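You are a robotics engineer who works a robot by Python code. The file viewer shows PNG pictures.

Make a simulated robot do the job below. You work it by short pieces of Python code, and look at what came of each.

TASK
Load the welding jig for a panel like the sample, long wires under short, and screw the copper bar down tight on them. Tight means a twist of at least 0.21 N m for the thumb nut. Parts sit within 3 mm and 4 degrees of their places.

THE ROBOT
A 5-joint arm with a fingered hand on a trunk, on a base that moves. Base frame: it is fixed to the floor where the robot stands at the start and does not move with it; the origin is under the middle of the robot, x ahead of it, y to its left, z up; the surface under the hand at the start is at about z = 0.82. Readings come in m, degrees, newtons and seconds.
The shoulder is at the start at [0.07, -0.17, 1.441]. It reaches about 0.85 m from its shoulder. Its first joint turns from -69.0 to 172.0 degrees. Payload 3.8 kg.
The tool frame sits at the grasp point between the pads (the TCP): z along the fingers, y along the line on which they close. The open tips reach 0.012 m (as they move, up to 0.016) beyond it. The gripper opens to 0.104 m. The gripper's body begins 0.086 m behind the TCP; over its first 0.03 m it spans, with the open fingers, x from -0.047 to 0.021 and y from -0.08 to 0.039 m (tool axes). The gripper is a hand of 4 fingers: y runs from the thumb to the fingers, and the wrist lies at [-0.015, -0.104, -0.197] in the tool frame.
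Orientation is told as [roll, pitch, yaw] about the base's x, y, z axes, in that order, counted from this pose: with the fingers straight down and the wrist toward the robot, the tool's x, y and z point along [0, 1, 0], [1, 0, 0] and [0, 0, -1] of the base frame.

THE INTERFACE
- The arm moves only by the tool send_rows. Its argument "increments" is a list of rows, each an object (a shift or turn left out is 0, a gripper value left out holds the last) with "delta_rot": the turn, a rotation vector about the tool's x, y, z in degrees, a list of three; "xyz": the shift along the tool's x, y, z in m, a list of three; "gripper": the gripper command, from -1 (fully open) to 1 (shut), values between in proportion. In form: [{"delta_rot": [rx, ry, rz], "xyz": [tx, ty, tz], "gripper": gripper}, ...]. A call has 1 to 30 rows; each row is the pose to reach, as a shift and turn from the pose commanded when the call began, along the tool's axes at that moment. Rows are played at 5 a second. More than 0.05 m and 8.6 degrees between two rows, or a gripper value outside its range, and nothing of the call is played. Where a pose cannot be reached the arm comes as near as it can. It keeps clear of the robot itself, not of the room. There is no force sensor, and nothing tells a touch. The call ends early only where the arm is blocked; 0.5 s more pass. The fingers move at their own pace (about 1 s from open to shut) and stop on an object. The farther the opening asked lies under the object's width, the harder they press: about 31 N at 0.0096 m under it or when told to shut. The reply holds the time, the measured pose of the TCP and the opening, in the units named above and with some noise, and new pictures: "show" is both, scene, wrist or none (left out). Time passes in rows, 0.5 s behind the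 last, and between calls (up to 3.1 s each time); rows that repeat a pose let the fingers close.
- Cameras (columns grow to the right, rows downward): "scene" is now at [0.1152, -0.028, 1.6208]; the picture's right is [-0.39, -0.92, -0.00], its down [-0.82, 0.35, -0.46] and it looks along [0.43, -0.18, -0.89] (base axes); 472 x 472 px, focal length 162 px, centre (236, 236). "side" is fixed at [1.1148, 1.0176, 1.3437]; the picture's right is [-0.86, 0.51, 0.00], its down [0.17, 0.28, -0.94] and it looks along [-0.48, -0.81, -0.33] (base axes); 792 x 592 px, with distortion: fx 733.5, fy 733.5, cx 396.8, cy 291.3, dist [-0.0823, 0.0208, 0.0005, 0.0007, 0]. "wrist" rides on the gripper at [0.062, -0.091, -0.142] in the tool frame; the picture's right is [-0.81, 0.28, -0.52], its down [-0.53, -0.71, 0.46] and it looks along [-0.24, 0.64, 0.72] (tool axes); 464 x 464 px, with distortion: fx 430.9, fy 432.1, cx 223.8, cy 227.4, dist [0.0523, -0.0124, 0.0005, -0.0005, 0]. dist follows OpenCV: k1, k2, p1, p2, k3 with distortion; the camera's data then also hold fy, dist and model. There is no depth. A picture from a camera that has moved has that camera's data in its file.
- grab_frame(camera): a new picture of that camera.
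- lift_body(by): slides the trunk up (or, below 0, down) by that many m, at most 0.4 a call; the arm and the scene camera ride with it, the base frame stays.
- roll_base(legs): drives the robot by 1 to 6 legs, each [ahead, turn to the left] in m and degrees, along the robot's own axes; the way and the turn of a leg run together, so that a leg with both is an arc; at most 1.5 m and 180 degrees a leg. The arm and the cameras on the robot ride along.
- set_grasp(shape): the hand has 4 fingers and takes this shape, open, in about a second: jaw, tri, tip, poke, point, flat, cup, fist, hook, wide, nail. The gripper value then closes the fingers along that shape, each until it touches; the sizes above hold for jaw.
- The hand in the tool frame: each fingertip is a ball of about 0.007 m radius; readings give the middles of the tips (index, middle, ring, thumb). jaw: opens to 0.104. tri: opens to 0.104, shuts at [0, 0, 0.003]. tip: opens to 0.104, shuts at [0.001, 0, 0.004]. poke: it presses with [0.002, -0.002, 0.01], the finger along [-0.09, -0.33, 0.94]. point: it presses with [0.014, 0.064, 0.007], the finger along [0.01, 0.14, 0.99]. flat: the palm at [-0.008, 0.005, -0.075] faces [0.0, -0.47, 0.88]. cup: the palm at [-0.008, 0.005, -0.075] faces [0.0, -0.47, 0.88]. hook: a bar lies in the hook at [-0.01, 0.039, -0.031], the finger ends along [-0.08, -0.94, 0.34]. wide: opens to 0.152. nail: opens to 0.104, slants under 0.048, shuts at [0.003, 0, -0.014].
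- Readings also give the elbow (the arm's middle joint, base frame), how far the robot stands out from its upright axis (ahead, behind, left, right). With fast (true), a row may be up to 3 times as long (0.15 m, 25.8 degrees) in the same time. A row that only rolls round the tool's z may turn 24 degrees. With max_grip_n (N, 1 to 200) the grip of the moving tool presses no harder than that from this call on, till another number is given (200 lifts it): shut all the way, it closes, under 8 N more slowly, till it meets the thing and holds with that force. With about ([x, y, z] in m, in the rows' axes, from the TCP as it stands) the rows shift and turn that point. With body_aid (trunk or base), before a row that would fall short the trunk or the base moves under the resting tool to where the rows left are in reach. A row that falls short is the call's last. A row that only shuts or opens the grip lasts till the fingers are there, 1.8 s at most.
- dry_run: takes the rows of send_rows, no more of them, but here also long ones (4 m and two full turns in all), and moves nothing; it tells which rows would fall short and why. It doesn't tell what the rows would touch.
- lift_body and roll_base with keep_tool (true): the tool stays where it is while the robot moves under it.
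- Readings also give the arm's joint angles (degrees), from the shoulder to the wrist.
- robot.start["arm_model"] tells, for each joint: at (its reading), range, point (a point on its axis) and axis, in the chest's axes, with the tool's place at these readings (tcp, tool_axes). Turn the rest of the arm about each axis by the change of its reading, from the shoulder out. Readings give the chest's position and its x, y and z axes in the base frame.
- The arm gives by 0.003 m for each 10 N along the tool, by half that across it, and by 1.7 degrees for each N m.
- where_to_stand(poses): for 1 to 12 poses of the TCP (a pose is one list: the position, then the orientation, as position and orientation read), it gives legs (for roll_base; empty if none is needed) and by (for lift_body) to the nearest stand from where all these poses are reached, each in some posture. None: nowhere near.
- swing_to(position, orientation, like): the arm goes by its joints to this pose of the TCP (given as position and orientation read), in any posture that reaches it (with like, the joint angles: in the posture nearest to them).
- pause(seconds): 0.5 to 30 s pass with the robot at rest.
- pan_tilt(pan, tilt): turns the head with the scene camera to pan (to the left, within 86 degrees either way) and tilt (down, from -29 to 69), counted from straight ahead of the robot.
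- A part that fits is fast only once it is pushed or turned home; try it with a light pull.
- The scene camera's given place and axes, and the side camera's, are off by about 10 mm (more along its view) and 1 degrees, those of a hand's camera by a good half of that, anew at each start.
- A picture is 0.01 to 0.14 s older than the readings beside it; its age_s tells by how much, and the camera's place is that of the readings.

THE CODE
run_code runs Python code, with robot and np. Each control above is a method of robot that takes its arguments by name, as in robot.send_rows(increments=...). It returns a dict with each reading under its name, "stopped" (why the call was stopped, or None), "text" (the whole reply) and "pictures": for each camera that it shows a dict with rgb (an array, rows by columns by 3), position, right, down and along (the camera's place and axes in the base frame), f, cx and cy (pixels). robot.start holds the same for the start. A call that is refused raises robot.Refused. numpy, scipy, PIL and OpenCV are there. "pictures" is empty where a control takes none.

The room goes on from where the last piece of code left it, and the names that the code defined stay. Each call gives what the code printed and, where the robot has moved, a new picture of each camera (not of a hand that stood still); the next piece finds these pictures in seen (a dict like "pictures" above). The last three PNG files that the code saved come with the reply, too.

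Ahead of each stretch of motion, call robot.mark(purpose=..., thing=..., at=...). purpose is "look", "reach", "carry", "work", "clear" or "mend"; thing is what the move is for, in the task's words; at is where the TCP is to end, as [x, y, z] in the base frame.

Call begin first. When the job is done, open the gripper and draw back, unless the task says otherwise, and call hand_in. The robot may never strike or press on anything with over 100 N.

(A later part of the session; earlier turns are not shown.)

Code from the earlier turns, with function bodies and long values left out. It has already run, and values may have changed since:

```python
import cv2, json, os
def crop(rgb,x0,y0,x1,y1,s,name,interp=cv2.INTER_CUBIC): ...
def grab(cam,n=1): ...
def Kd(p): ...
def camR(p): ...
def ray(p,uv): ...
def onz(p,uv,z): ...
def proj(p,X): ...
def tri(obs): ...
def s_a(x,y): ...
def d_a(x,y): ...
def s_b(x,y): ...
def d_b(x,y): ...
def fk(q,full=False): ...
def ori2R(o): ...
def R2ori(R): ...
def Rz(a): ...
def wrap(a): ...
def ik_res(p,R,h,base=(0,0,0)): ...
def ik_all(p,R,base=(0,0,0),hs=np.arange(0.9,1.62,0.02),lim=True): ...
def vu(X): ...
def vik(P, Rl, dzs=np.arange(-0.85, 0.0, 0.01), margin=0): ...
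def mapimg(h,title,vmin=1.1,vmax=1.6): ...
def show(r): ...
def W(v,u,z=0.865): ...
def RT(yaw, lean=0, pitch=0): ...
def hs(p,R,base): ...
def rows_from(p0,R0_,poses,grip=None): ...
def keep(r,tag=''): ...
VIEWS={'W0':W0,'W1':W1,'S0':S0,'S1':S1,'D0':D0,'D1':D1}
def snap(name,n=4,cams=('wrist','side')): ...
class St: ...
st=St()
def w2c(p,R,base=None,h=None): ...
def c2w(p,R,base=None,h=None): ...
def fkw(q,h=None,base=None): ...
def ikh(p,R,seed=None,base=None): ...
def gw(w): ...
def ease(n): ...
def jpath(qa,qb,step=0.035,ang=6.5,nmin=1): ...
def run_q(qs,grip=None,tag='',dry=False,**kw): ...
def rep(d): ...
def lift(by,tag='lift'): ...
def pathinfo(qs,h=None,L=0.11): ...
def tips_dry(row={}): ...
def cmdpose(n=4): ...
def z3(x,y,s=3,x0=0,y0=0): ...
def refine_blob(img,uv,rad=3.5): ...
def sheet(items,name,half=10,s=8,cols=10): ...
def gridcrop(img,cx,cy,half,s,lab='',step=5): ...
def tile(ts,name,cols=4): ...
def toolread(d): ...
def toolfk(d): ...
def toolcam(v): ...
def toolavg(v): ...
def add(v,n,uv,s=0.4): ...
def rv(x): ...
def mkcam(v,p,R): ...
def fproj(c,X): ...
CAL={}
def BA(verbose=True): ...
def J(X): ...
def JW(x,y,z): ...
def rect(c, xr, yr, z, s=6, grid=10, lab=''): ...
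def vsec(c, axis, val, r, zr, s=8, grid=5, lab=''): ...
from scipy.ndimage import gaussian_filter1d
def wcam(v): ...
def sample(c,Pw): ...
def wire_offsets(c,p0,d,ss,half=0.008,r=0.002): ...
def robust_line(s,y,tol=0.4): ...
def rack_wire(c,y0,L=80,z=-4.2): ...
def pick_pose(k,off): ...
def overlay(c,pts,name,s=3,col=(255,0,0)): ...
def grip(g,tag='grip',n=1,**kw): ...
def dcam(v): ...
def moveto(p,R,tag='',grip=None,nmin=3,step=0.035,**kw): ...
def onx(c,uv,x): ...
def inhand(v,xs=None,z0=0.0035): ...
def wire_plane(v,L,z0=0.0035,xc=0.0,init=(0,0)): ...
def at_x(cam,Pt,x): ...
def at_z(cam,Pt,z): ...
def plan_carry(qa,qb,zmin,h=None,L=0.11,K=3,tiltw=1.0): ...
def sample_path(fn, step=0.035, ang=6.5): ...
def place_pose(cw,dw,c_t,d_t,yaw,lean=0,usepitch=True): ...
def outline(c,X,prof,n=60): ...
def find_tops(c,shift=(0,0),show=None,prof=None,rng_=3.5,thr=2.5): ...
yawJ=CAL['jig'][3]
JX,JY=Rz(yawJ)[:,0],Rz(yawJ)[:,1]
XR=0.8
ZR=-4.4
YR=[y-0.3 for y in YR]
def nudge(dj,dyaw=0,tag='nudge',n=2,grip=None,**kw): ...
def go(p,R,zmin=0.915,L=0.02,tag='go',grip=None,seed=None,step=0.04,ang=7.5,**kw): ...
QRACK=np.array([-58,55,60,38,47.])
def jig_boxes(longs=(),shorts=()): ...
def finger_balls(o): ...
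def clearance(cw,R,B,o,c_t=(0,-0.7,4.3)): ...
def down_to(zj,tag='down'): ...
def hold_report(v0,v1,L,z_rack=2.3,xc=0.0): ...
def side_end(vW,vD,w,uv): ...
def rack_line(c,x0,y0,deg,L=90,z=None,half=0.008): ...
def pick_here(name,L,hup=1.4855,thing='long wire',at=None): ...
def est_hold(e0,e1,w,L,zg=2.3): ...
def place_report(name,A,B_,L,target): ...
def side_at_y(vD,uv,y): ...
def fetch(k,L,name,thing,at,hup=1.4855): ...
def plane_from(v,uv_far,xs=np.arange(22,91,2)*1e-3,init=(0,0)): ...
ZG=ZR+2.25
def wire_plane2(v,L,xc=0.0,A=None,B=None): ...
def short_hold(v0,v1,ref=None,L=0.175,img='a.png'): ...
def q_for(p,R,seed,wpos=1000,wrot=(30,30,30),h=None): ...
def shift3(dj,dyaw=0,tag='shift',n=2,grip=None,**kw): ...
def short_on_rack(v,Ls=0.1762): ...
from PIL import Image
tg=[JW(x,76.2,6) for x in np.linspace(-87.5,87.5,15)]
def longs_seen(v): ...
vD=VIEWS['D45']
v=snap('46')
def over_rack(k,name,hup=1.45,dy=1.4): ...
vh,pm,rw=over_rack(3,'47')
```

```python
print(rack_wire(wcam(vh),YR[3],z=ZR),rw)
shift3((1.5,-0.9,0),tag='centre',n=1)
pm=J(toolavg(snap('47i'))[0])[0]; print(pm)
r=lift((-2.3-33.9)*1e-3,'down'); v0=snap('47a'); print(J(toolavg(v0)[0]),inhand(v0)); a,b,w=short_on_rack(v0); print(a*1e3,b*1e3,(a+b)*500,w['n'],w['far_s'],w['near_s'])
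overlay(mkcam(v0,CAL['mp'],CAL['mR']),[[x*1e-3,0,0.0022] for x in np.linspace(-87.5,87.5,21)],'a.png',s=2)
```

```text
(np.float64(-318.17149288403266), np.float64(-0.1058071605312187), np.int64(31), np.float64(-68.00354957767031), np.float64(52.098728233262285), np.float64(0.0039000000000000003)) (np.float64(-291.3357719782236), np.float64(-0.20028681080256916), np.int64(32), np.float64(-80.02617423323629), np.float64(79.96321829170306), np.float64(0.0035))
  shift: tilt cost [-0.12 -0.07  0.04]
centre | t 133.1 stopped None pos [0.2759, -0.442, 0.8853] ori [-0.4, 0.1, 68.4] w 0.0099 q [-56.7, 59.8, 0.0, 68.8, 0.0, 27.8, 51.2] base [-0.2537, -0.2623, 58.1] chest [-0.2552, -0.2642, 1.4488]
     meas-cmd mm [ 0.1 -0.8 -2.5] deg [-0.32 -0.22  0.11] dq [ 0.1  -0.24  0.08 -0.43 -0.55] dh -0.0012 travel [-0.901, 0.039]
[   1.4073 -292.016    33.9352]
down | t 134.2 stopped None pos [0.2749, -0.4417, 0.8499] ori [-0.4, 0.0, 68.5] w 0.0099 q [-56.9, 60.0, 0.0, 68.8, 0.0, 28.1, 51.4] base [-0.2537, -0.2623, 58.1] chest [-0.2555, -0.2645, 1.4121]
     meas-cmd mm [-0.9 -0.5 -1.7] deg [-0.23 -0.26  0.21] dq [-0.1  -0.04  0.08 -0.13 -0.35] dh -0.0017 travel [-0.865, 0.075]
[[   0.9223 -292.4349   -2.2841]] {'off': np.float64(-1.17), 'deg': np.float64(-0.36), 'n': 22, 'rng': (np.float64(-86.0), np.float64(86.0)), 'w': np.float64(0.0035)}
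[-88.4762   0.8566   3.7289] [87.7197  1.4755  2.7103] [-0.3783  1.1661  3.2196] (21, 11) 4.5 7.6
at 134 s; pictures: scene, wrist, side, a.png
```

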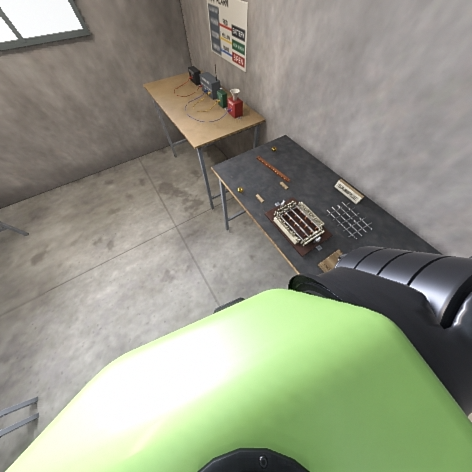

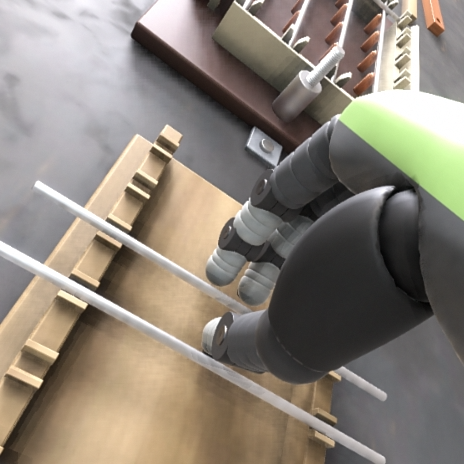

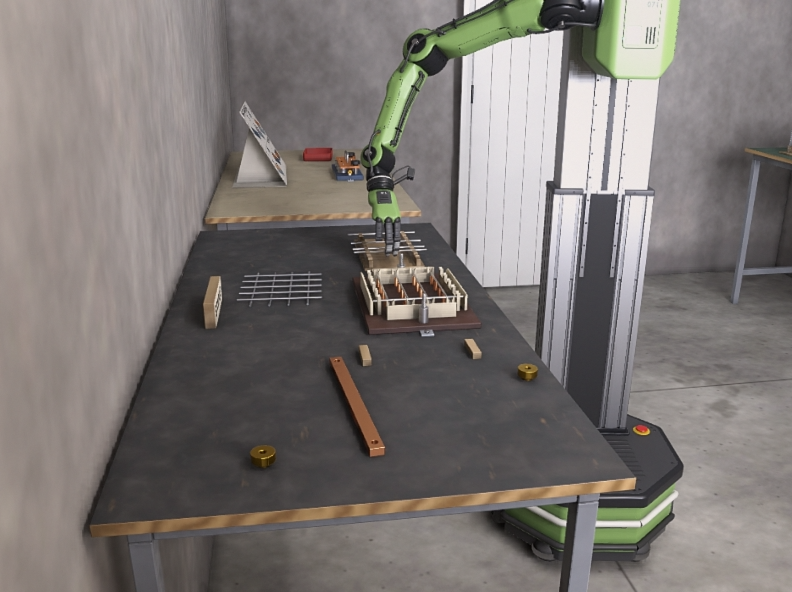

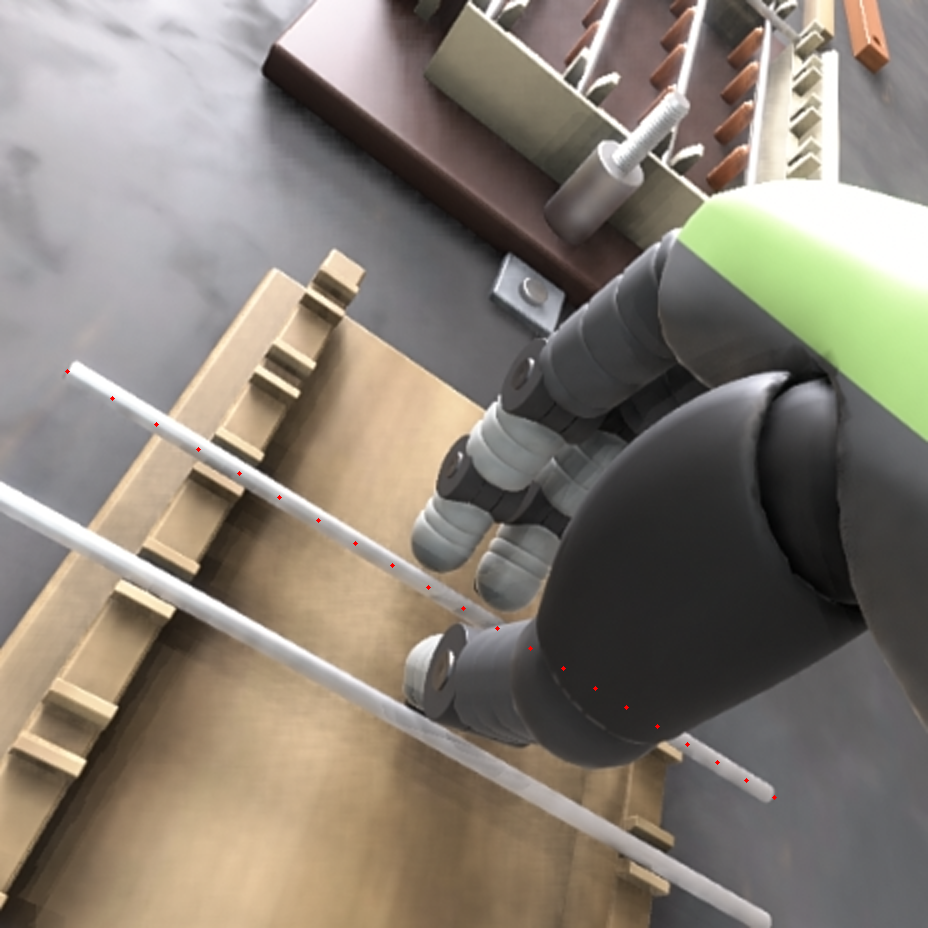

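```python
print(list(VIEWS.keys()))
def profile(c,p0,d,ss,half=0.007):
    a=np.arange(-half,half,0.0001); out=[]
    for s in ss:
        q=p0+s*d; v=q-c['position']; v/=np.linalg.norm(v); n=np.cross(d,v); n/=np.linalg.norm(n)
        im=sample(c,q+a[None,:,None]*n+np.linspace(-.002,.002,7)[:,None,None]*d)
        if np.isnan(im).any(): continue
        out.append(im.mean(0))
    return a,np.array(out)
def gauge(c,p0,d,ss,half=0.007):
    a,P_=profile(c,p0,d,ss,half); ws=[]
    for im in P_:
        g=im[:,2]*1.5-0.5*im[:,0]; dg=gaussian_filter1d(g,2.5,order=1); i=dg.argmax(); j=dg.argmin()
        ws.append((j-i)*0.1)
    return np.round(ws,1)
c=wcam(v0)
for k in(3,4): print(k,gauge(c,JW(0,YR[k-1],ZR),JX,np.r_[-82,-78,-74,-30,-25,-20,-15,72,76,80]*1e-3))
c=wcam(VIEWS['W43a'])
for k in(1,3): print(k,gauge(c,JW(0,YR[k-1],ZR),JX,np.r_[-82,-78,-74,-30,-25,-20,-15,72,76,80]*1e-3))
```

```text
['W0', 'W1', 'S0', 'S1', 'D0', 'D1', 'W2', 'D2', 'W3', 'D3', 'W4', 'D4', 'W5', 'D5', 'W6', 'D6', 'W7', 'D7', 'W8', 'D8', 'W9', 'D9', 'W10', 'D10', 'W11', 'D11', 'W12', 'D12', 'W13', 'D13', 'W14', 'D14', 'W15', 'D15', 'W16', 'D16', 'W17', 'D17', 'W18', 'D18', 'W19', 'D19', 'W20', 'D20', 'W21', 'D21', 'W22', 'D22', 'W23', 'D23', 'W24', 'D24', 'W25', 'D25', 'W26', 'D26', 'W27', 'D27', 'W28', 'D28', 'W29', 'D29', 'W30', 'D30', 'W31', 'D31', 'W32', 'D32', 'W33a', 'D33a', 'W33b', 'D33b', 'W34', 'D34', 'W35', 'D35', 'W36', 'D36', 'W37h', 'D37h', 'W37a', 'D37a', 'W37b', 'D37b', 'W38', 'D38', 'W39', 'D39', 'W40', 'D40', 'W41', 'D41', 'W42h', 'D42h', 'W42a', 'D42a', 'W43a', 'D43a', 'W43b', 'D43b', 'W44', 'D44', 'W45', 'D45', 'W46', 'D46', 'W47h', 'D47h', 'W47i', 'D47i', 'W47a', 'D47a']
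3 [2.5 2.4 2.4 1.2 1.2 1.2 1.1 4.  3.9 3.9]
4 [2.5 1.2 1.2 1.1 1.1]
1 [2.5 2.5 2.5 1.2 1.1 1.1 1.1 4.  4.  4. ]
3 [4.  1.2 1.1 1.1]
at 134 s; pictures: none, as the robot has not moved
```

```python
def strip(c,p0,d,s0,s1,half=0.006,res=0.0001):
    ss=np.arange(s0,s1,res); a=np.arange(-half,half,res); q=p0+ss[:,None]*d; v=p0-c['position']; n=np.cross(d,v); n/=np.linalg.norm(n)
    im=np.nan_to_num(sample(c,q[None]+a[:,None,None]*n)).astype(np.uint8).copy()
    for y in(-0.002,0.002): im[int((y+half)/res),::8]=(255,0,0)
    return im
rowsI=[]
for nm,k in(('W43a',1),('W43a',3),('W47a',3),('W47a',4),('W47h',3),('W47h',4)):
    c=wcam(VIEWS[nm]); rw_=rack_wire(c,YR[k-1],z=ZR); im=strip(c,JW(0,rw_[0],ZR),JX,-0.092,0.0); cv2.putText(im,'%s %d'%(nm,k),(2,14),0,0.5,(255,255,0),1); rowsI.append(im)
Image.fromarray(np.vstack(rowsI)).save('a.png')
```

```text
at 134 s; pictures: a.png
```

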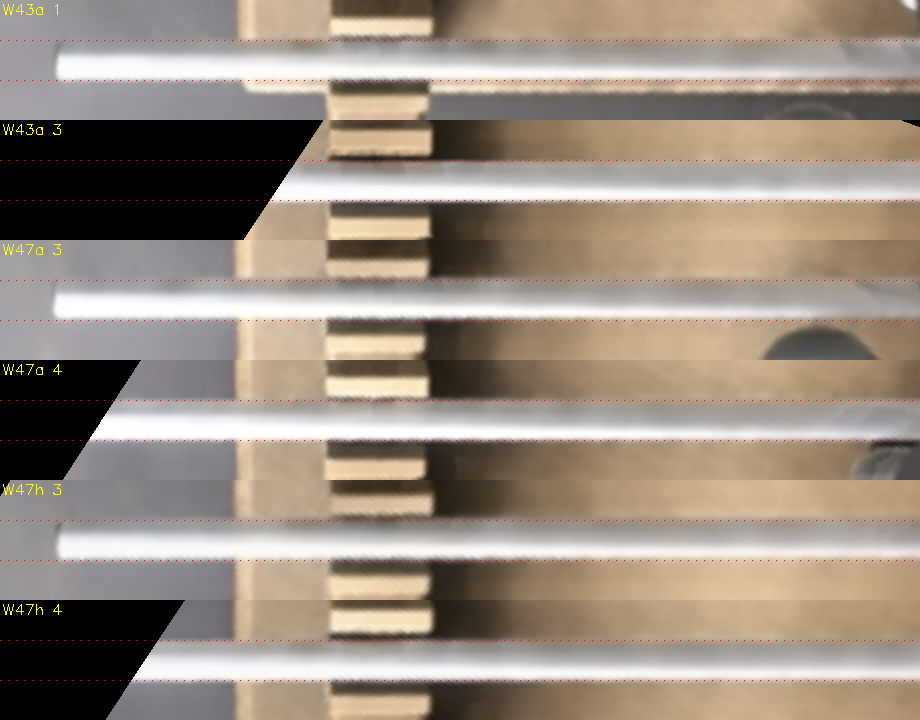

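```python
def pinch_lift(name,v0,ycol,hup):
    grip(1,'pinch',max_grip_n=5)
    robot.mark(purpose='carry',thing='short wire',at=JW(0,ycol,13).tolist())
    r=lift(hup-st.h,'lift'); print(r['fingertips']); v1=snap(name+'b'); print(inhand(v1))
    ref,w,A,Bn=short_hold(v0,v1)
    overlay(mkcam(v1,CAL['mp'],CAL['mR']),[[x*1e-3,0,0.0035] for x in np.linspace(-87.5,87.5,21)],'a.png',s=2)
    return v1,ref,A,Bn
v1,ref,A,Bn=pinch_lift('47',v0,38.1,1.46)
```

```text
pinch | t 135.1 stopped None pos [0.2748, -0.4416, 0.8496] ori [-0.3, 0.0, 68.5] w 0.0 q [-56.9, 60.0, 0.0, 68.9, 0.0, 28.0, 51.4] base [-0.2537, -0.2623, 58.1] chest [-0.2552, -0.2648, 1.4121]
     meas-cmd mm [-1.  -0.4 -2. ] deg [-0.19 -0.17  0.21] dq [-0.1  -0.04  0.18 -0.23 -0.35] dh -0.0017 travel [-0.865, 0.075]
     tips [0.0088, 0.0078, 0.0042] [0.0001, -0.0072, 0.0034]
lift | t 136.3 stopped None pos [0.2744, -0.4422, 0.8957] ori [-0.4, 0.0, 68.4] w 0.0 q [-56.9, 59.9, 0.0, 68.9, 0.0, 27.9, 51.3] base [-0.2537, -0.2623, 58.1] chest [-0.2555, -0.2642, 1.4582]
     meas-cmd mm [-1.4 -1.  -2.1] deg [-0.23 -0.26  0.11] dq [-0.1  -0.14  0.18 -0.33 -0.45] dh -0.0018 travel [-0.911, 0.029]
[[0.0096, 0.0071, 0.0048], [-0.0089, 0.0075, 0.0041], [-0.0243, -0.0054, -0.0634], [0.0001, -0.0072, 0.0034]]
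{'off': np.float64(-0.82), 'deg': np.float64(0.66), 'n': 26, 'rng': (np.float64(-92.0), np.float64(86.0)), 'w': np.float64(0.0035)}
  on rack [-86.927   -0.0971   2.25  ] [87.6364  1.1746  2.25  ] (21, 11) 4.5 7.6
  in hand [-86.927   -1.0466  -1.4682] [87.6364  0.6507  4.9565] (23, 11) 5.9 7.1 mid [ 0.3547 -0.198   1.7442]
at 136 s; pictures: scene, wrist, side, c.png, a.png
```

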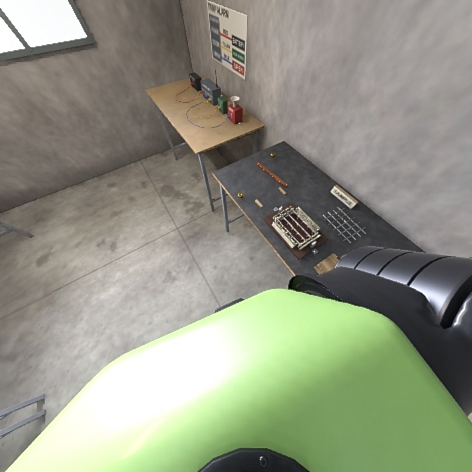

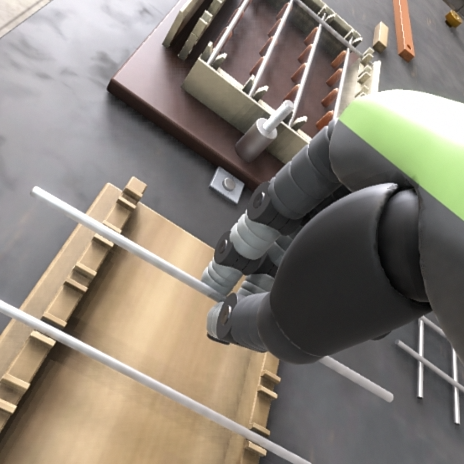

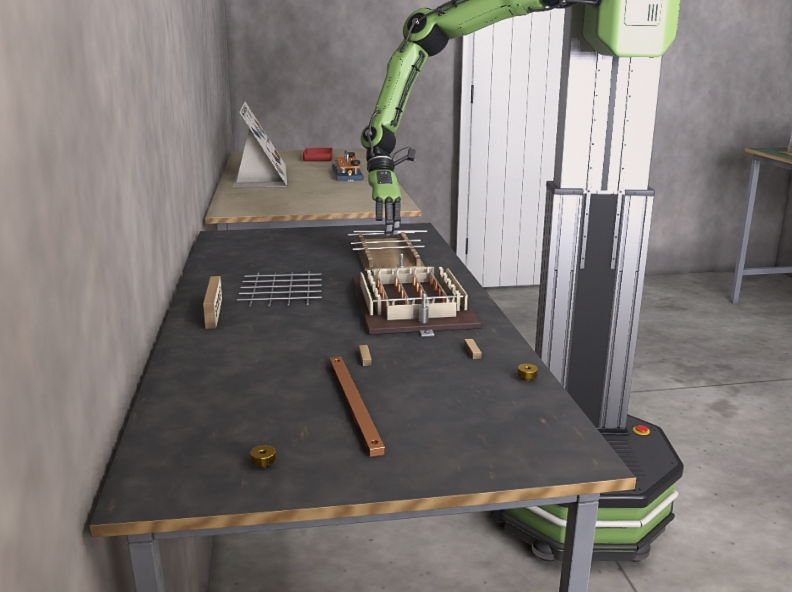

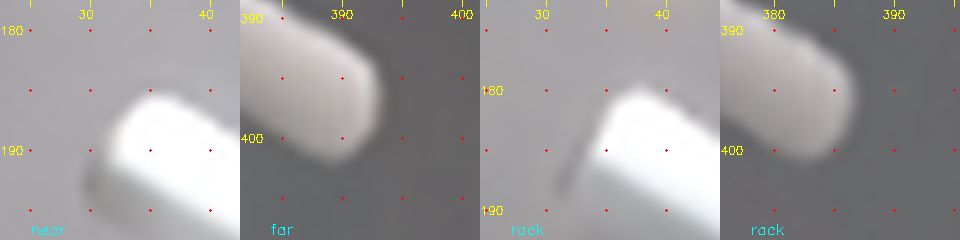

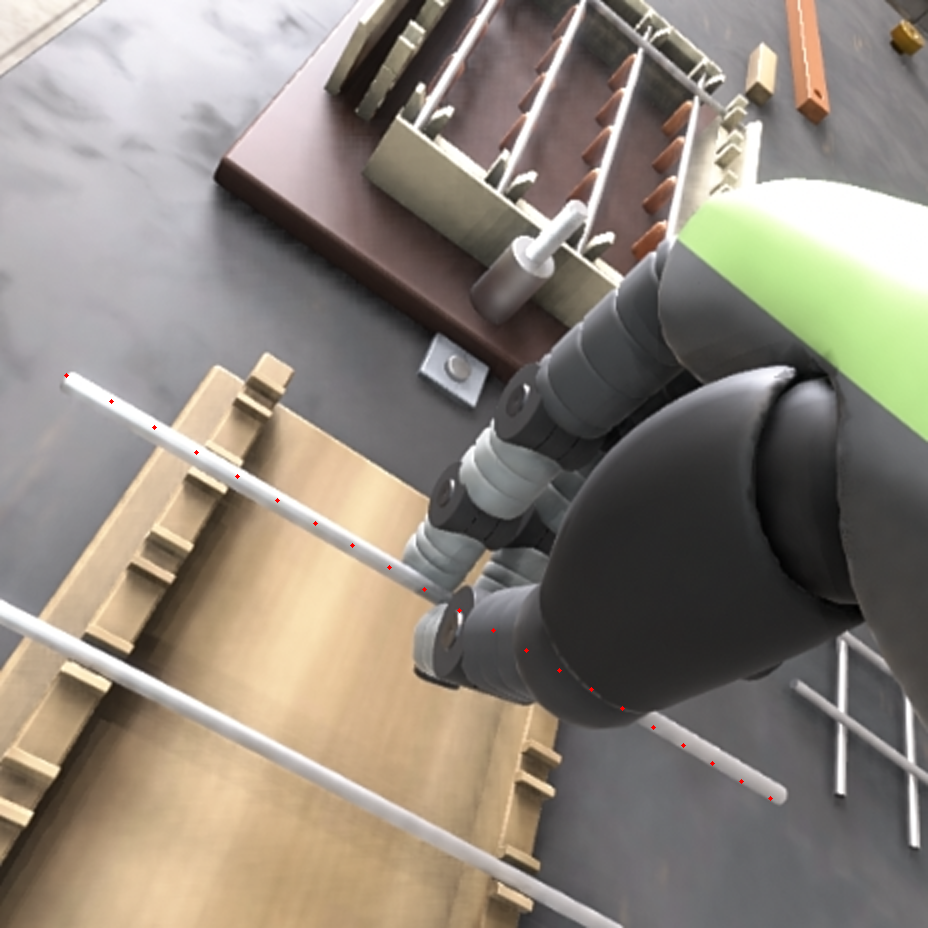

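```python
def side_ends(vD,y,z,img='c.png'):
    d=dcam(vD); uv=fproj(d,[JW(87.5,y,z),JW(-87.5,y,z)]); print('  expected side px',np.round(uv,1).tolist())
    tile([gridcrop(vD['rgb'],*u,10,12,k) for u,k in zip(uv,('far','near'))],img,2)
def hover_short(name,ycol,A,Bn,seed,lean=0,comp=(2.8,0.5),zrel=10,above=0.024):
    p,R=place_pose(JW(comp[0],ycol+comp[1],zrel),JX,(A+Bn)/2,Bn-A,yawJ+90,lean)
    robot.mark(purpose='carry',thing='short wire',at=p.tolist())
    hb=go(p,R,zmin=0.92,L=0.09,seed=np.array(seed,float),tag='carry')
    lift(hb+above-st.h,'lower')
    tg=[JW(x,ycol,6) for x in np.linspace(-87.5,87.5,15)]
    v=snap(name); pT,Rm=toolavg(v); print('  tcp',J(pT),'tracked',J(fkw(st.q)[0]),'ends',J(pT+Rm@A),J(pT+Rm@Bn)); print('  ',inhand(v),longs_seen(v))
    overlay(wcam(v),tg+[JW(sx*x,ycol+dy,16) for sx in(1,-1) for x in(73.3,79.3) for dy in(-5,5)],'a.png',s=2.5)
    side_ends(VIEWS['D'+name],ycol,zrel+above*1e3-3,'b.png')
    return v,tg
for lean in(0,-8,-15):
    p,R=place_pose(JW(2.8,38.6,10),JX,(A+Bn)/2,Bn-A,yawJ+90,lean); print(lean,ikh(p,R,np.array([-52,101,92,5,92.])),[[round(float(clearance((0,38.1,z),R,jig_boxes((-57.15,-19.05,19.05,57.15),(76.2,)),o,(A+Bn)*500)),1) for o in(0,4.5)] for z in(8,10,12)])
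```

```text
0 (array([-51.0792, 107.8002,  88.6953,   9.9253, 100.5074]), np.float64(1.2304448645582762)) [[1.5, 1.5], [2.0, 2.1], [3.0, 3.0]]
-8 (array([-44.4061,  97.9716,  90.6512,   8.7377,  91.5349]), np.float64(1.226216652410399)) [[1.7, 2.0], [2.5, 2.8], [3.6, 4.0]]
-15 (array([-38.9097,  88.683 ,  90.5775,   9.564 ,  83.0631]), np.float64(1.2292743389325558)) [[2.0, 2.6], [3.0, 3.7], [4.2, 5.0]]
at 136 s; pictures: none, as the robot has not moved
```

```python
v,tg=hover_short('48',38.1,A,Bn,[-44,98,91,9,91],lean=-10)
_,w,A2,B2=short_hold(v0,v,ref)
```

```text
rows 14 min z 0.9065 end [0.4189 0.0239 1.0969] h 1.2264 q [-43.  95.  91.   9.  89.]
carry | t 139.7 stopped None pos [0.3958, -0.1342, 1.0955] ori [1.8, -10.0, 69.1] w 0.0 q [-42.8, 95.3, 0.0, 91.1, 0.0, 8.2, 88.9] base [-0.2537, -0.2623, 58.1] chest [-0.2551, -0.2631, 1.4581]
     meas-cmd mm [-1.5  0.6 -1.4] deg [-0.08 -0.19 -0.04] dq [ 0.   -0.08  0.29 -0.58 -0.27] dh -0.0019 travel [-0.911, 0.029]
lower | t 142.6 stopped None pos [0.3973, -0.1343, 0.8869] ori [1.8, -10.1, 69.1] w 0.0 q [-42.8, 95.3, 0.0, 91.1, 0.0, 8.3, 88.9] base [-0.2537, -0.2623, 58.1] chest [-0.2553, -0.2642, 1.2506]
     meas-cmd mm [ 0.   0.5 -0.4] deg [ 0.01 -0.22 -0.04] dq [ 0.   -0.08  0.29 -0.48 -0.27] dh 0.0002 travel [-0.702, 0.238]
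  tcp [[ 1.8701 38.1104 34.9538]] tracked [[ 3.2167 38.4982 35.7387]] ends [[88.805  38.172  33.5819]] [[-85.8832  38.2553  32.845 ]]
   {'off': np.float64(-0.43), 'deg': np.float64(2.51), 'n': 18, 'rng': (np.float64(-86.0), np.float64(83.0)), 'w': np.float64(0.004200000000000001)} [(-57.15, -1.35, 22, [-1.0, -0.0, 0.02]), (-19.05, -1.45, 23, [-0.98, 0.0, -0.22]), (19.05, -1.75, 11, [-0.9, -0.0, -0.43]), (57.15, -2.2, 12, [-0.81, 0.0, -0.58])]
  expected side px [[370.2, 281.4], [458.9, 277.6]]
  in hand [-86.927    3.9419   1.8321] [87.6364 -7.0723 -1.4308] (19, 6) 3.0 6.8 mid [ 0.3547 -1.5652  0.2007]
at 143 s; pictures: scene, wrist, side, a.png, b.png, c.png
```

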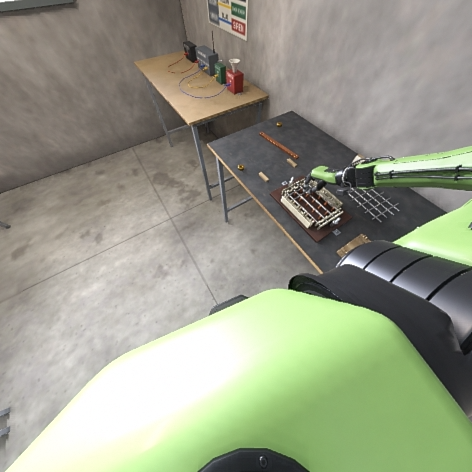

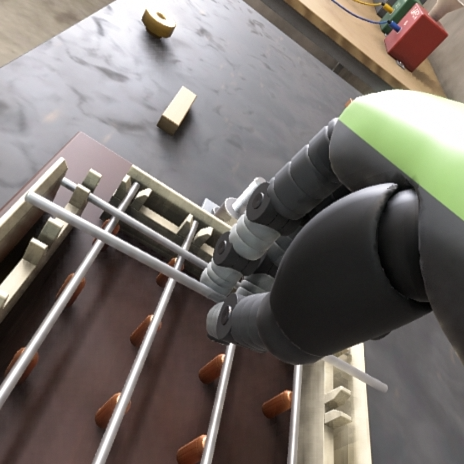

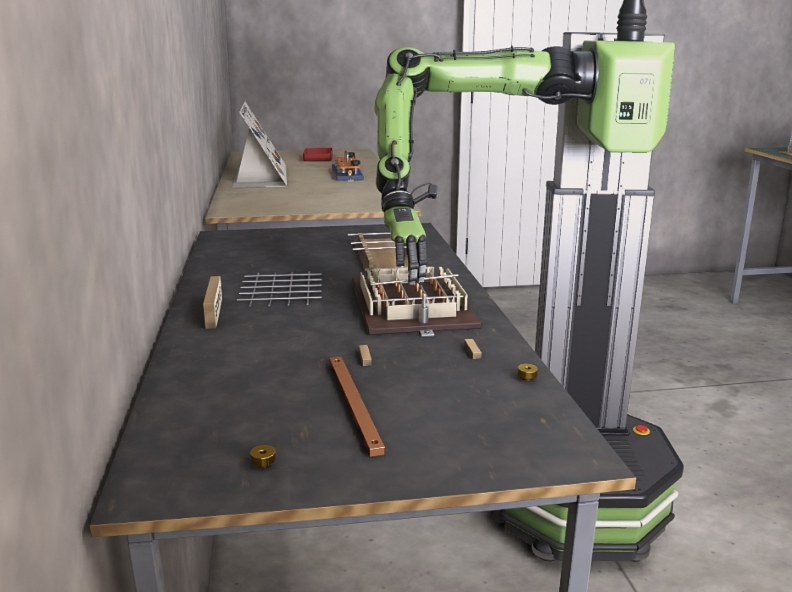

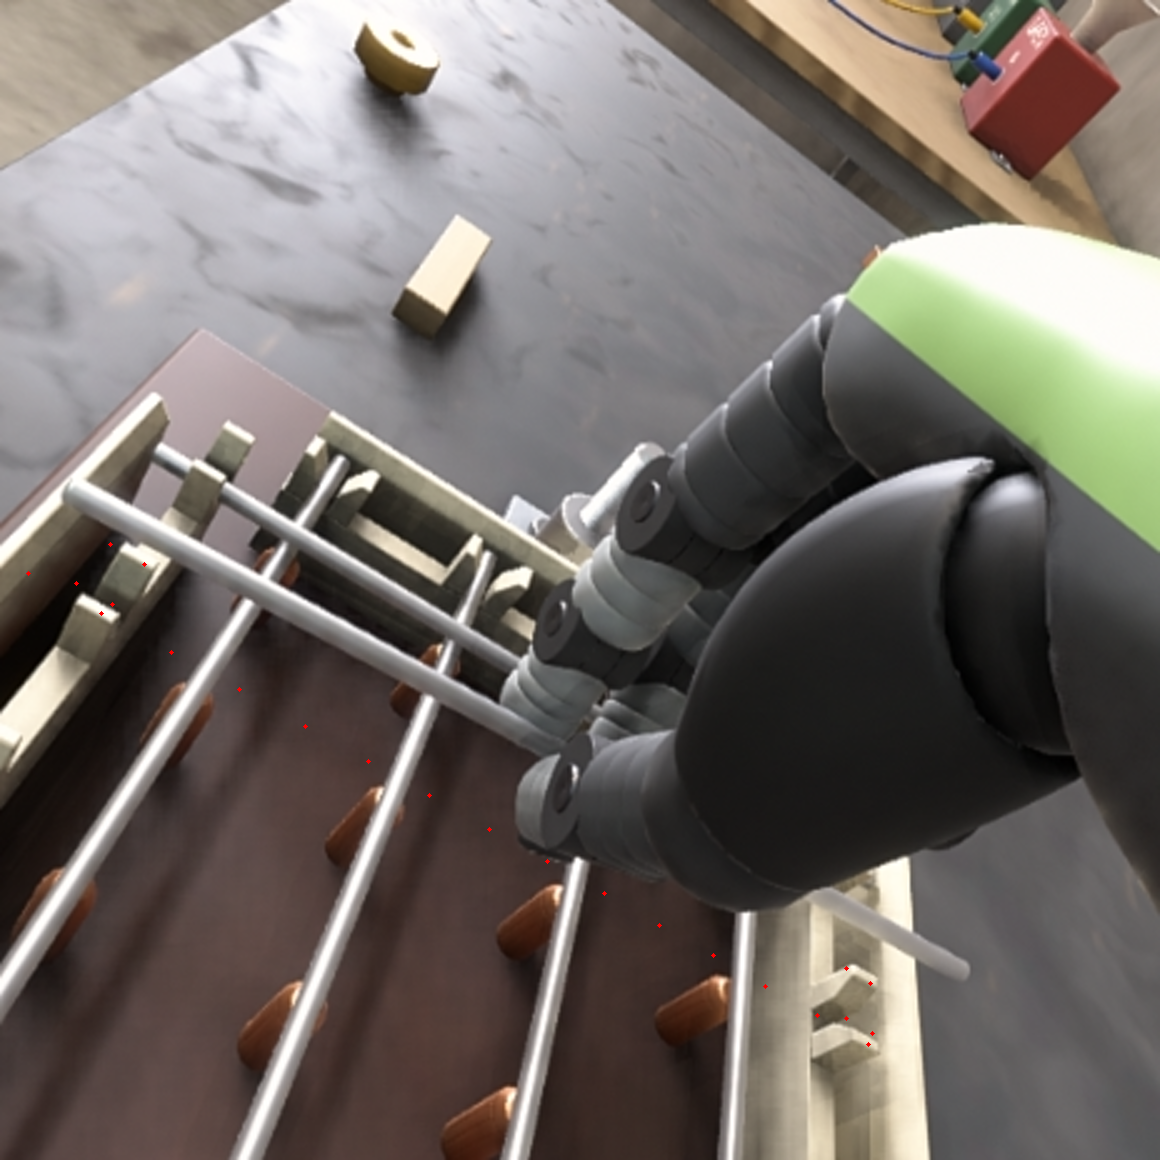

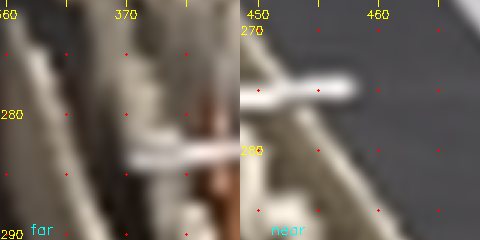

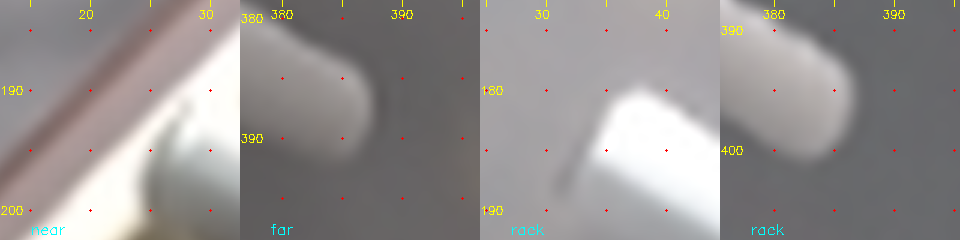

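```python
def tri2(c1,u1,c2,u2):
    A_=np.zeros((3,3)); b=np.zeros(3)
    for c,u in((c1,u1),(c2,u2)):
        d=ray(c,np.array(u,float))[0]; M=np.eye(3)-np.outer(d,d); A_+=M; b+=M@c['position']
    X=np.linalg.solve(A_,b); return X,[round(float(np.linalg.norm(np.cross(X-c['position'],ray(c,np.array(u,float))[0])))*1e3,2) for c,u in((c1,u1),(c2,u2))]
def cam_fix(v,verbose=True):
    """wrist camera, shifted so that the seated long wires fall where they are"""
    L=longs_seen(v); N=np.array([[l[3][0],l[3][2]] for l in L]); o=np.array([l[1] for l in L]); s=np.linalg.solve(N.T@N+np.diag([0.01,0.1]),N.T@o)
    c=wcam(v); c=dict(c); d=-Rz(yawJ)@np.array([s[0],0,s[1]])*1e-3; c['position']=c['position']+d
    if verbose: print('  cam shift x,z',-s.round(2))
    return c,d
c,dcorr=cam_fix(v); d=dcam(VIEWS['D48'])
uf=fproj(w['cam'],w['far'])[0]; un=fproj(w['cam'],w['near'])[0]; print(uf,un)
for uw,ud in((uf,(370.3,283.9)),(un,(458.2,274.7))):
    X,e=tri2(c,uw,d,ud); pT,Rm=toolavg(v); print(J(X),e,Rm.T@(X-pT-dcorr)*1e3)
```

```text
cam shift x,z [-1.39 -1.28]
[386.8756 389.301 ] [ 23.495  193.0876]
[[88.5003 45.0153 28.4126]] [0.33, 0.33] [-88.2381   5.0009   3.5197]
[[-87.5747  31.1751  34.7208]] [0.12, 0.12] [88.1405 -5.7674  0.6313]
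at 143 s; pictures: none, as the robot has not moved
```

```python
def ends_tool(v,vD,uw_far,uw_near,ud_far,ud_near):
    c,dcorr=cam_fix(v); d=dcam(vD); pT,Rm=toolavg(v); out=[]
    for uw,ud in((uw_far,ud_far),(uw_near,ud_near)):
        X,e=tri2(c,uw,d,ud); out.append(Rm.T@(X-pT-dcorr)); print('  end',J(X),e,out[-1]*1e3)
    return out[0],out[1],pT+dcorr-fkw(st.q)[0]
A3,B3,err=ends_tool(v,VIEWS['D48'],uf,(25.3,196.3),(370.3,283.9),(458.2,274.7)); print(Rz(yawJ).T@err*1e3)
def square(ycol,A,Bn,err,lean,zrel=10,dry=False):
    p,R=place_pose(JW(0,ycol,zrel),JX,(A+Bn)/2,Bn-A,yawJ+90,lean); p=p-err
    qa,ha=ikh(p,R,st.q); print('  q',qa.round(1),'above',round(st.h-ha,4))
    if dry: return
    assert st.h-ha>0.012
    moveto(p,R,'square',nmin=2); lift(ha-st.h,'lower')
square(38.1,A3,B3,err,-10,dry=True)
```

```text
cam shift x,z [-1.39 -1.28]
  end [[88.5003 45.0153 28.4126]] [0.33, 0.33] [-88.2381   5.0009   3.5197]
  end [[-87.0886  30.8224  34.4276]] [0.72, 0.72] [87.6514 -6.1706  0.8426]
[-2.7389 -0.3879 -2.061 ]
  q [-42.8  94.5  94.6   0.1  89.8] above 0.0147
at 143 s; pictures: none, as the robot has not moved
```

```python
square(38.1,A3,B3,err,-10,zrel=10.5)
v=snap('49'); print(J(toolavg(v)[0]),inhand(v)); c,dc=cam_fix(v)
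overlay(c,tg,'a.png',s=2.5); side_ends(VIEWS['D49'],38.1,10.5,'b.png')
```

```text
q [-42.8  94.5  94.6   0.1  89.8] above 0.0142
square | t 143.6 stopped None pos [0.3967, -0.1342, 0.8793] ori [-0.6, -9.7, 65.0] w 0.0 q [-43.0, 94.8, 0.0, 94.8, 0.0, -0.2, 89.8] base [-0.2537, -0.2623, 58.1] chest [-0.2549, -0.2642, 1.2501]
     meas-cmd mm [ 0.   0.1 -1.3] deg [-0.43 -0.2   0.09] dq [-0.19  0.32  0.2  -0.3  -0.03] dh -0.0003 travel [-0.702, 0.238]
lower | t 144.5 stopped None pos [0.3961, -0.1338, 0.8651] ori [-0.6, -9.8, 65.2] w 0.0 q [-43.0, 94.8, 0.0, 94.7, 0.0, -0.1, 89.7] base [-0.2537, -0.2623, 58.1] chest [-0.2551, -0.2636, 1.2352]
     meas-cmd mm [-0.6  0.5 -1.2] deg [-0.34 -0.24  0.29] dq [-0.19  0.32  0.1  -0.2  -0.13] dh -0.001 travel [-0.687, 0.253]
[[ 1.1476 39.0075 13.4291]] {'off': np.float64(-0.29), 'deg': np.float64(3.19), 'n': 21, 'rng': (np.float64(-74.0), np.float64(89.0)), 'w': np.float64(0.0041)}
  cam shift x,z [-0.89  0.33]
  expected side px [[370.3, 291.4], [458.5, 287.5]]
at 145 s; pictures: scene, wrist, side, a.png, b.png
```

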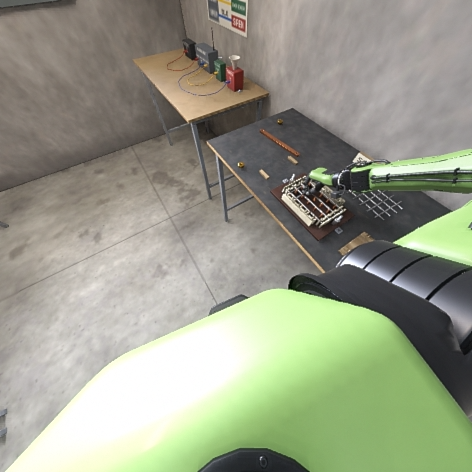

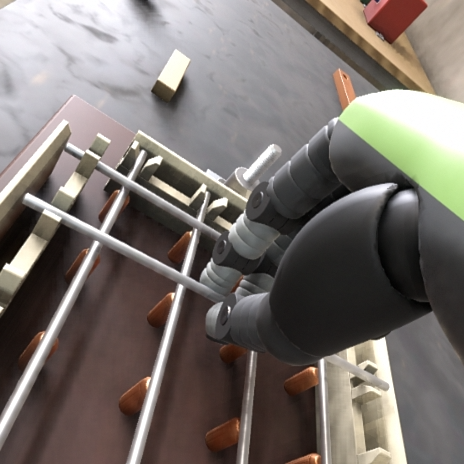

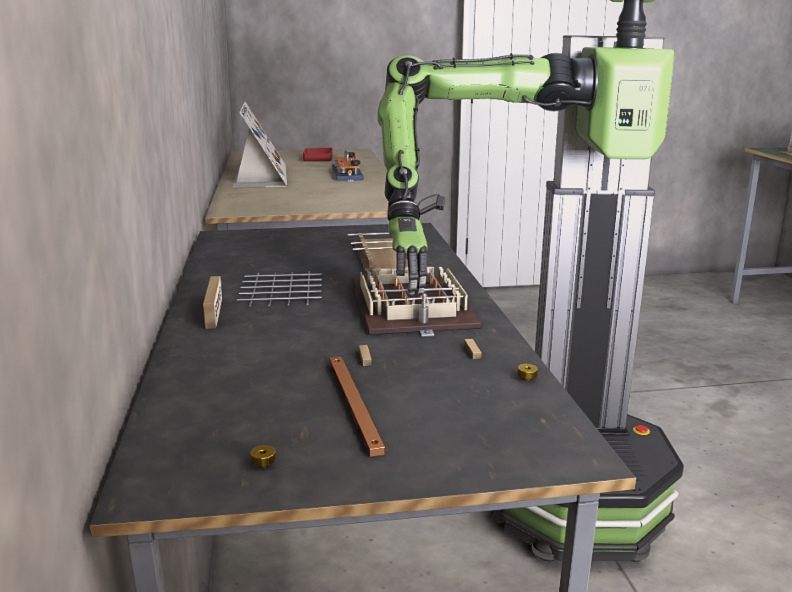

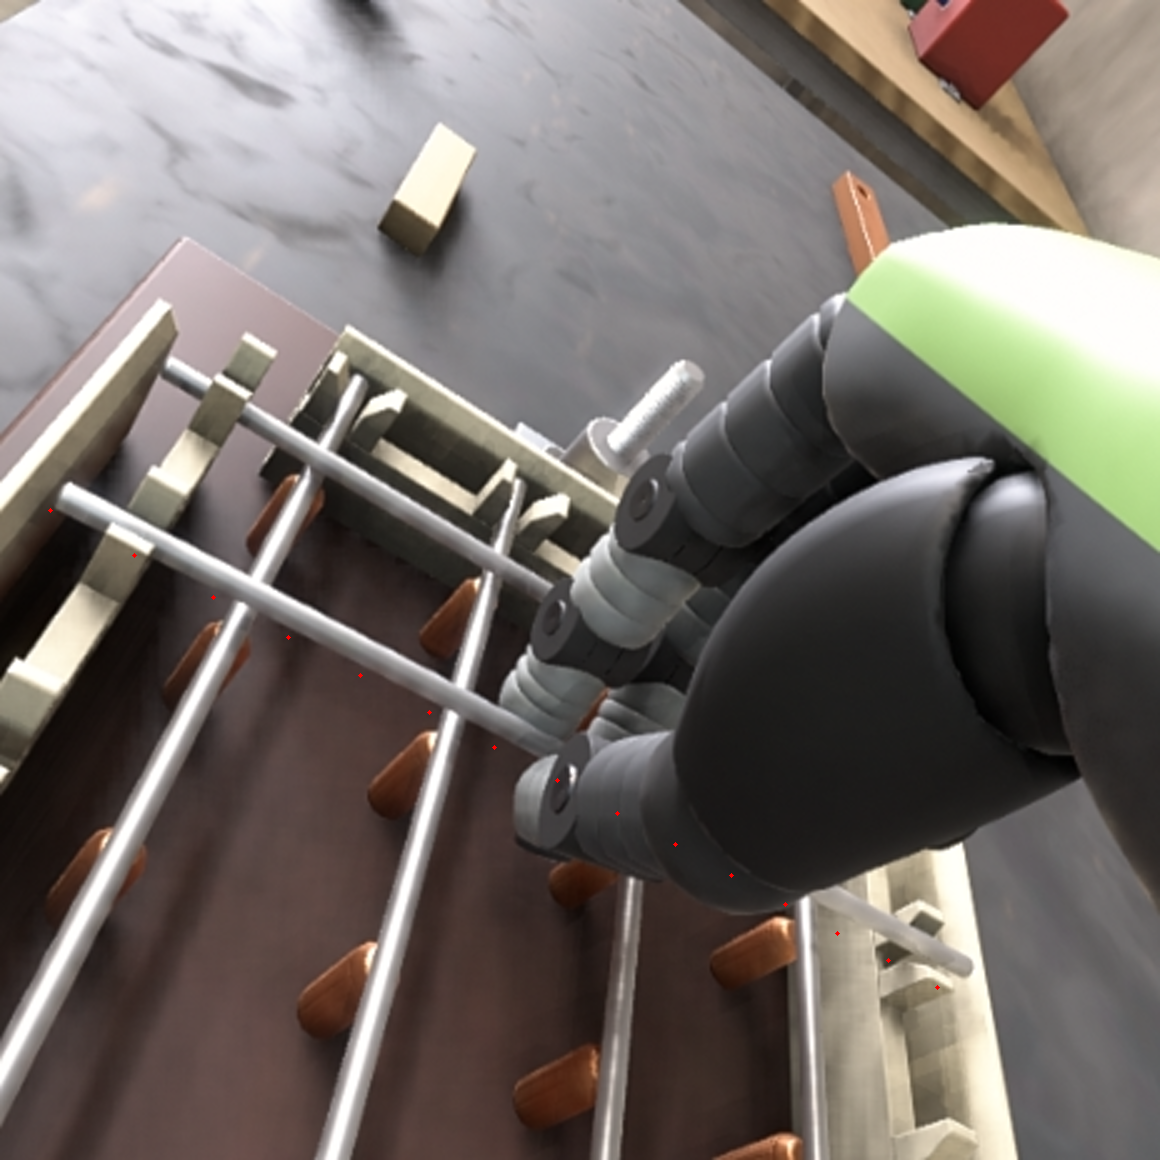

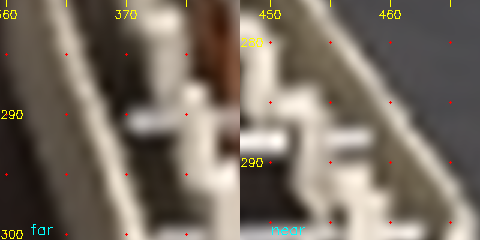

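```python
def over_rack(k,name,hup=1.45,dy=1.9,x=2.1):
    p=JW(x,YR[k-1]+dy,ZG); R=RT(yawJ+90-0.2)
    lift(hup-st.h,'rise')
    robot.mark(purpose='reach',thing='short wire',at=p.tolist())
    hb=go(p,R,seed=QRACK,zmin=0.92,tag='over%d'%k,grip=gw(0.0135))
    v=snap(name+'h'); c=wcam(v); pm=J(toolavg(v)[0])[0]; rw=rack_wire(c,YR[k-1],z=ZR); print('  tcp',pm,'tracked',J(fkw(st.q)[0]),'wire',np.round(rw[:3],2),'wire-tcp',round(rw[0]-pm[1],2))
    return v,pm,rw
def descend(name,pm):
    zt=J(fkw(st.q)[0])[0,2]; z=0.5*pm[2]+0.5*(zt-2.2)
    lift((-2.4-z)*1e-3,'down'); v0=snap(name+'a'); i0=inhand(v0); print(J(toolavg(v0)[0]),i0); a,b,w=short_on_rack(v0); print('  wire in tool',a*1e3,b*1e3,(a+b)*500,w['n'],w['far_s'],w['near_s'])
    overlay(mkcam(v0,CAL['mp'],CAL['mR']),[[x*1e-3,0,0.0022] for x in np.linspace(-87.5,87.5,21)],'a.png',s=2)
    return v0,(a+b)*500
robot.mark(purpose='clear',thing='short wire',at=JW(0,38.1,200).tolist())
grip(gw(0.009),'release'); v=snap('50'); overlay(cam_fix(v)[0],tg,'b.png',s=2)
vh,pm,rw=over_rack(4,'51',hup=1.452)
if abs(rw[0]-pm[1]+0.5)<1.6 and abs(pm[0]-0.6)<2.2: v0,cw=descend('51',pm)
```

```text
release | t 145.9 stopped None pos [0.3961, -0.134, 0.8647] ori [-0.6, -9.8, 65.0] w 0.0069 q [-43.0, 94.8, 0.0, 94.7, 0.0, -0.1, 89.7] base [-0.2537, -0.2623, 58.1] chest [-0.2548, -0.2637, 1.2352]
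     meas-cmd mm [-0.6  0.3 -1.6] deg [-0.34 -0.24  0.09] dq [-0.19  0.32  0.1  -0.2  -0.13] dh -0.001 travel [-0.687, 0.253]
     tips [0.0091, 0.0124, 0.004] [0.0001, -0.0127, 0.0041]
  cam shift x,z [-1.01  0.15]
rise | t 148.7 stopped None pos [0.3948, -0.1354, 1.08] ori [-0.4, -9.9, 64.9] w 0.0104 q [-42.9, 94.5, 0.0, 94.7, 0.0, -0.1, 89.8] base [-0.2537, -0.2623, 58.1] chest [-0.2558, -0.2646, 1.4516]
     meas-cmd mm [-1.9 -1.1 -2.2] deg [-0.17 -0.11  0.03] dq [-0.09  0.02  0.1  -0.2  -0.03] dh -0.0004 travel [-0.903, 0.037]
rows 15 min z 0.8855 end [ 0.4211 -0.3314  0.8855] h 1.4159 q [-57.  58.  65.  32.  50.]
over4 | t 152.2 stopped None pos [0.266, -0.463, 0.8851] ori [-0.1, 0.4, 68.3] w 0.0149 q [-57.4, 58.3, 0.0, 65.7, 0.0, 31.3, 49.9] base [-0.2537, -0.2623, 58.1] chest [-0.2553, -0.2639, 1.4513]
     meas-cmd mm [-0.2  2.  -0.4] deg [-0.41  0.05 -0.03] dq [-0.16  0.13  0.37 -0.54  0.04] dh -0.0007 travel [-0.903, 0.037]
  tcp [   0.8589 -316.1924   32.8353] tracked [[   2.1    -316.8      33.9319]] wire [-318.6    -0.26   25.  ] wire-tcp -2.41
at 152 s; pictures: scene, wrist, side, b.png
```

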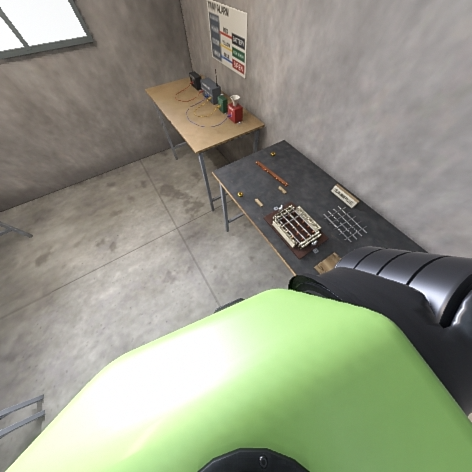

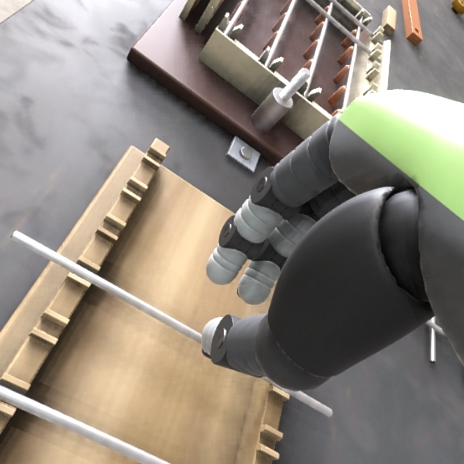

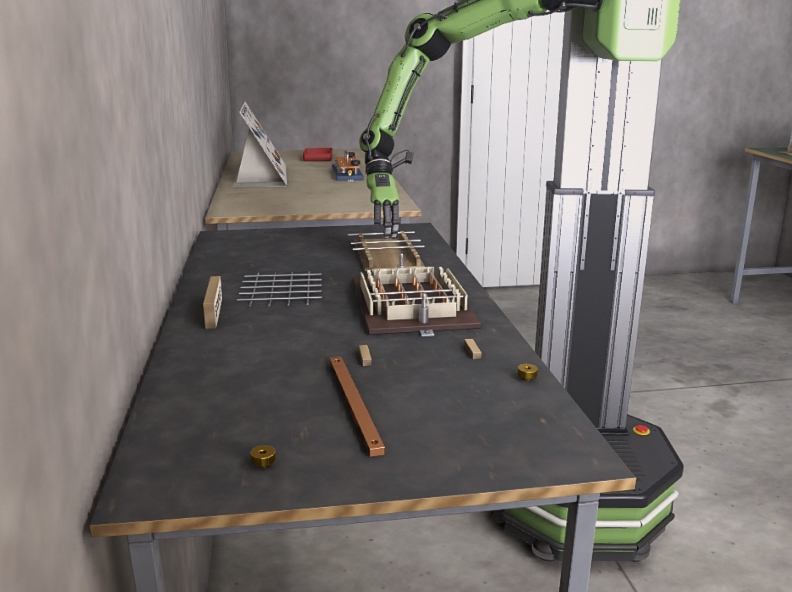

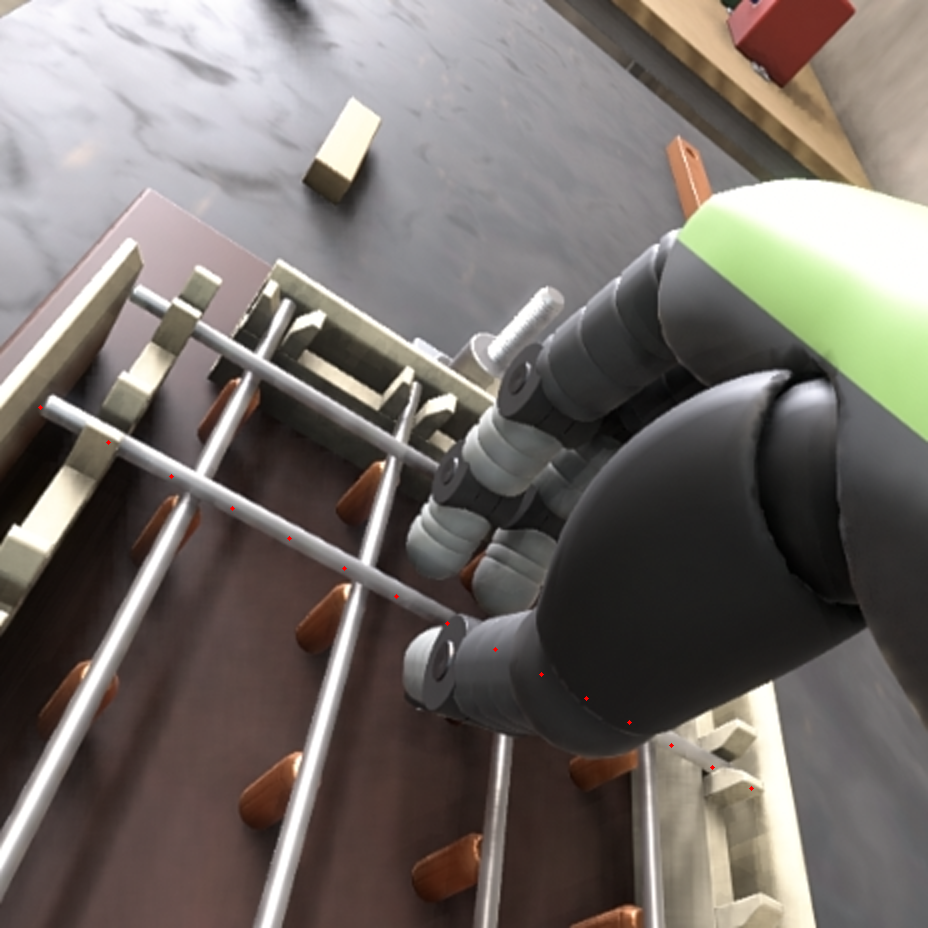

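```python
v0,cw=descend('51',pm)
```

```text
down | t 153.3 stopped None pos [0.2661, -0.4647, 0.8498] ori [0.0, 0.3, 68.4] w 0.0149 q [-57.4, 58.4, 0.0, 65.6, 0.0, 31.4, 50.0] base [-0.2537, -0.2623, 58.1] chest [-0.255, -0.2626, 1.4179]
     meas-cmd mm [-0.1  0.3 -1. ] deg [-0.28  0.11  0.07] dq [-0.16  0.23  0.27 -0.44  0.14] dh 0.0006 travel [-0.869, 0.071]
[[   1.5426 -315.8629   -1.0566]] {'off': np.float64(1.36), 'deg': np.float64(-0.18), 'n': 25, 'rng': (np.float64(-86.0), np.float64(89.0)), 'w': np.float64(0.0035)}
  wire in tool [-87.9126  -1.4639   4.319 ] [88.2864 -0.9769  4.0214] [ 0.1869 -1.2204  4.1702] (24, 11) 4.6 9.1
at 153 s; pictures: scene, wrist, side, a.png
```

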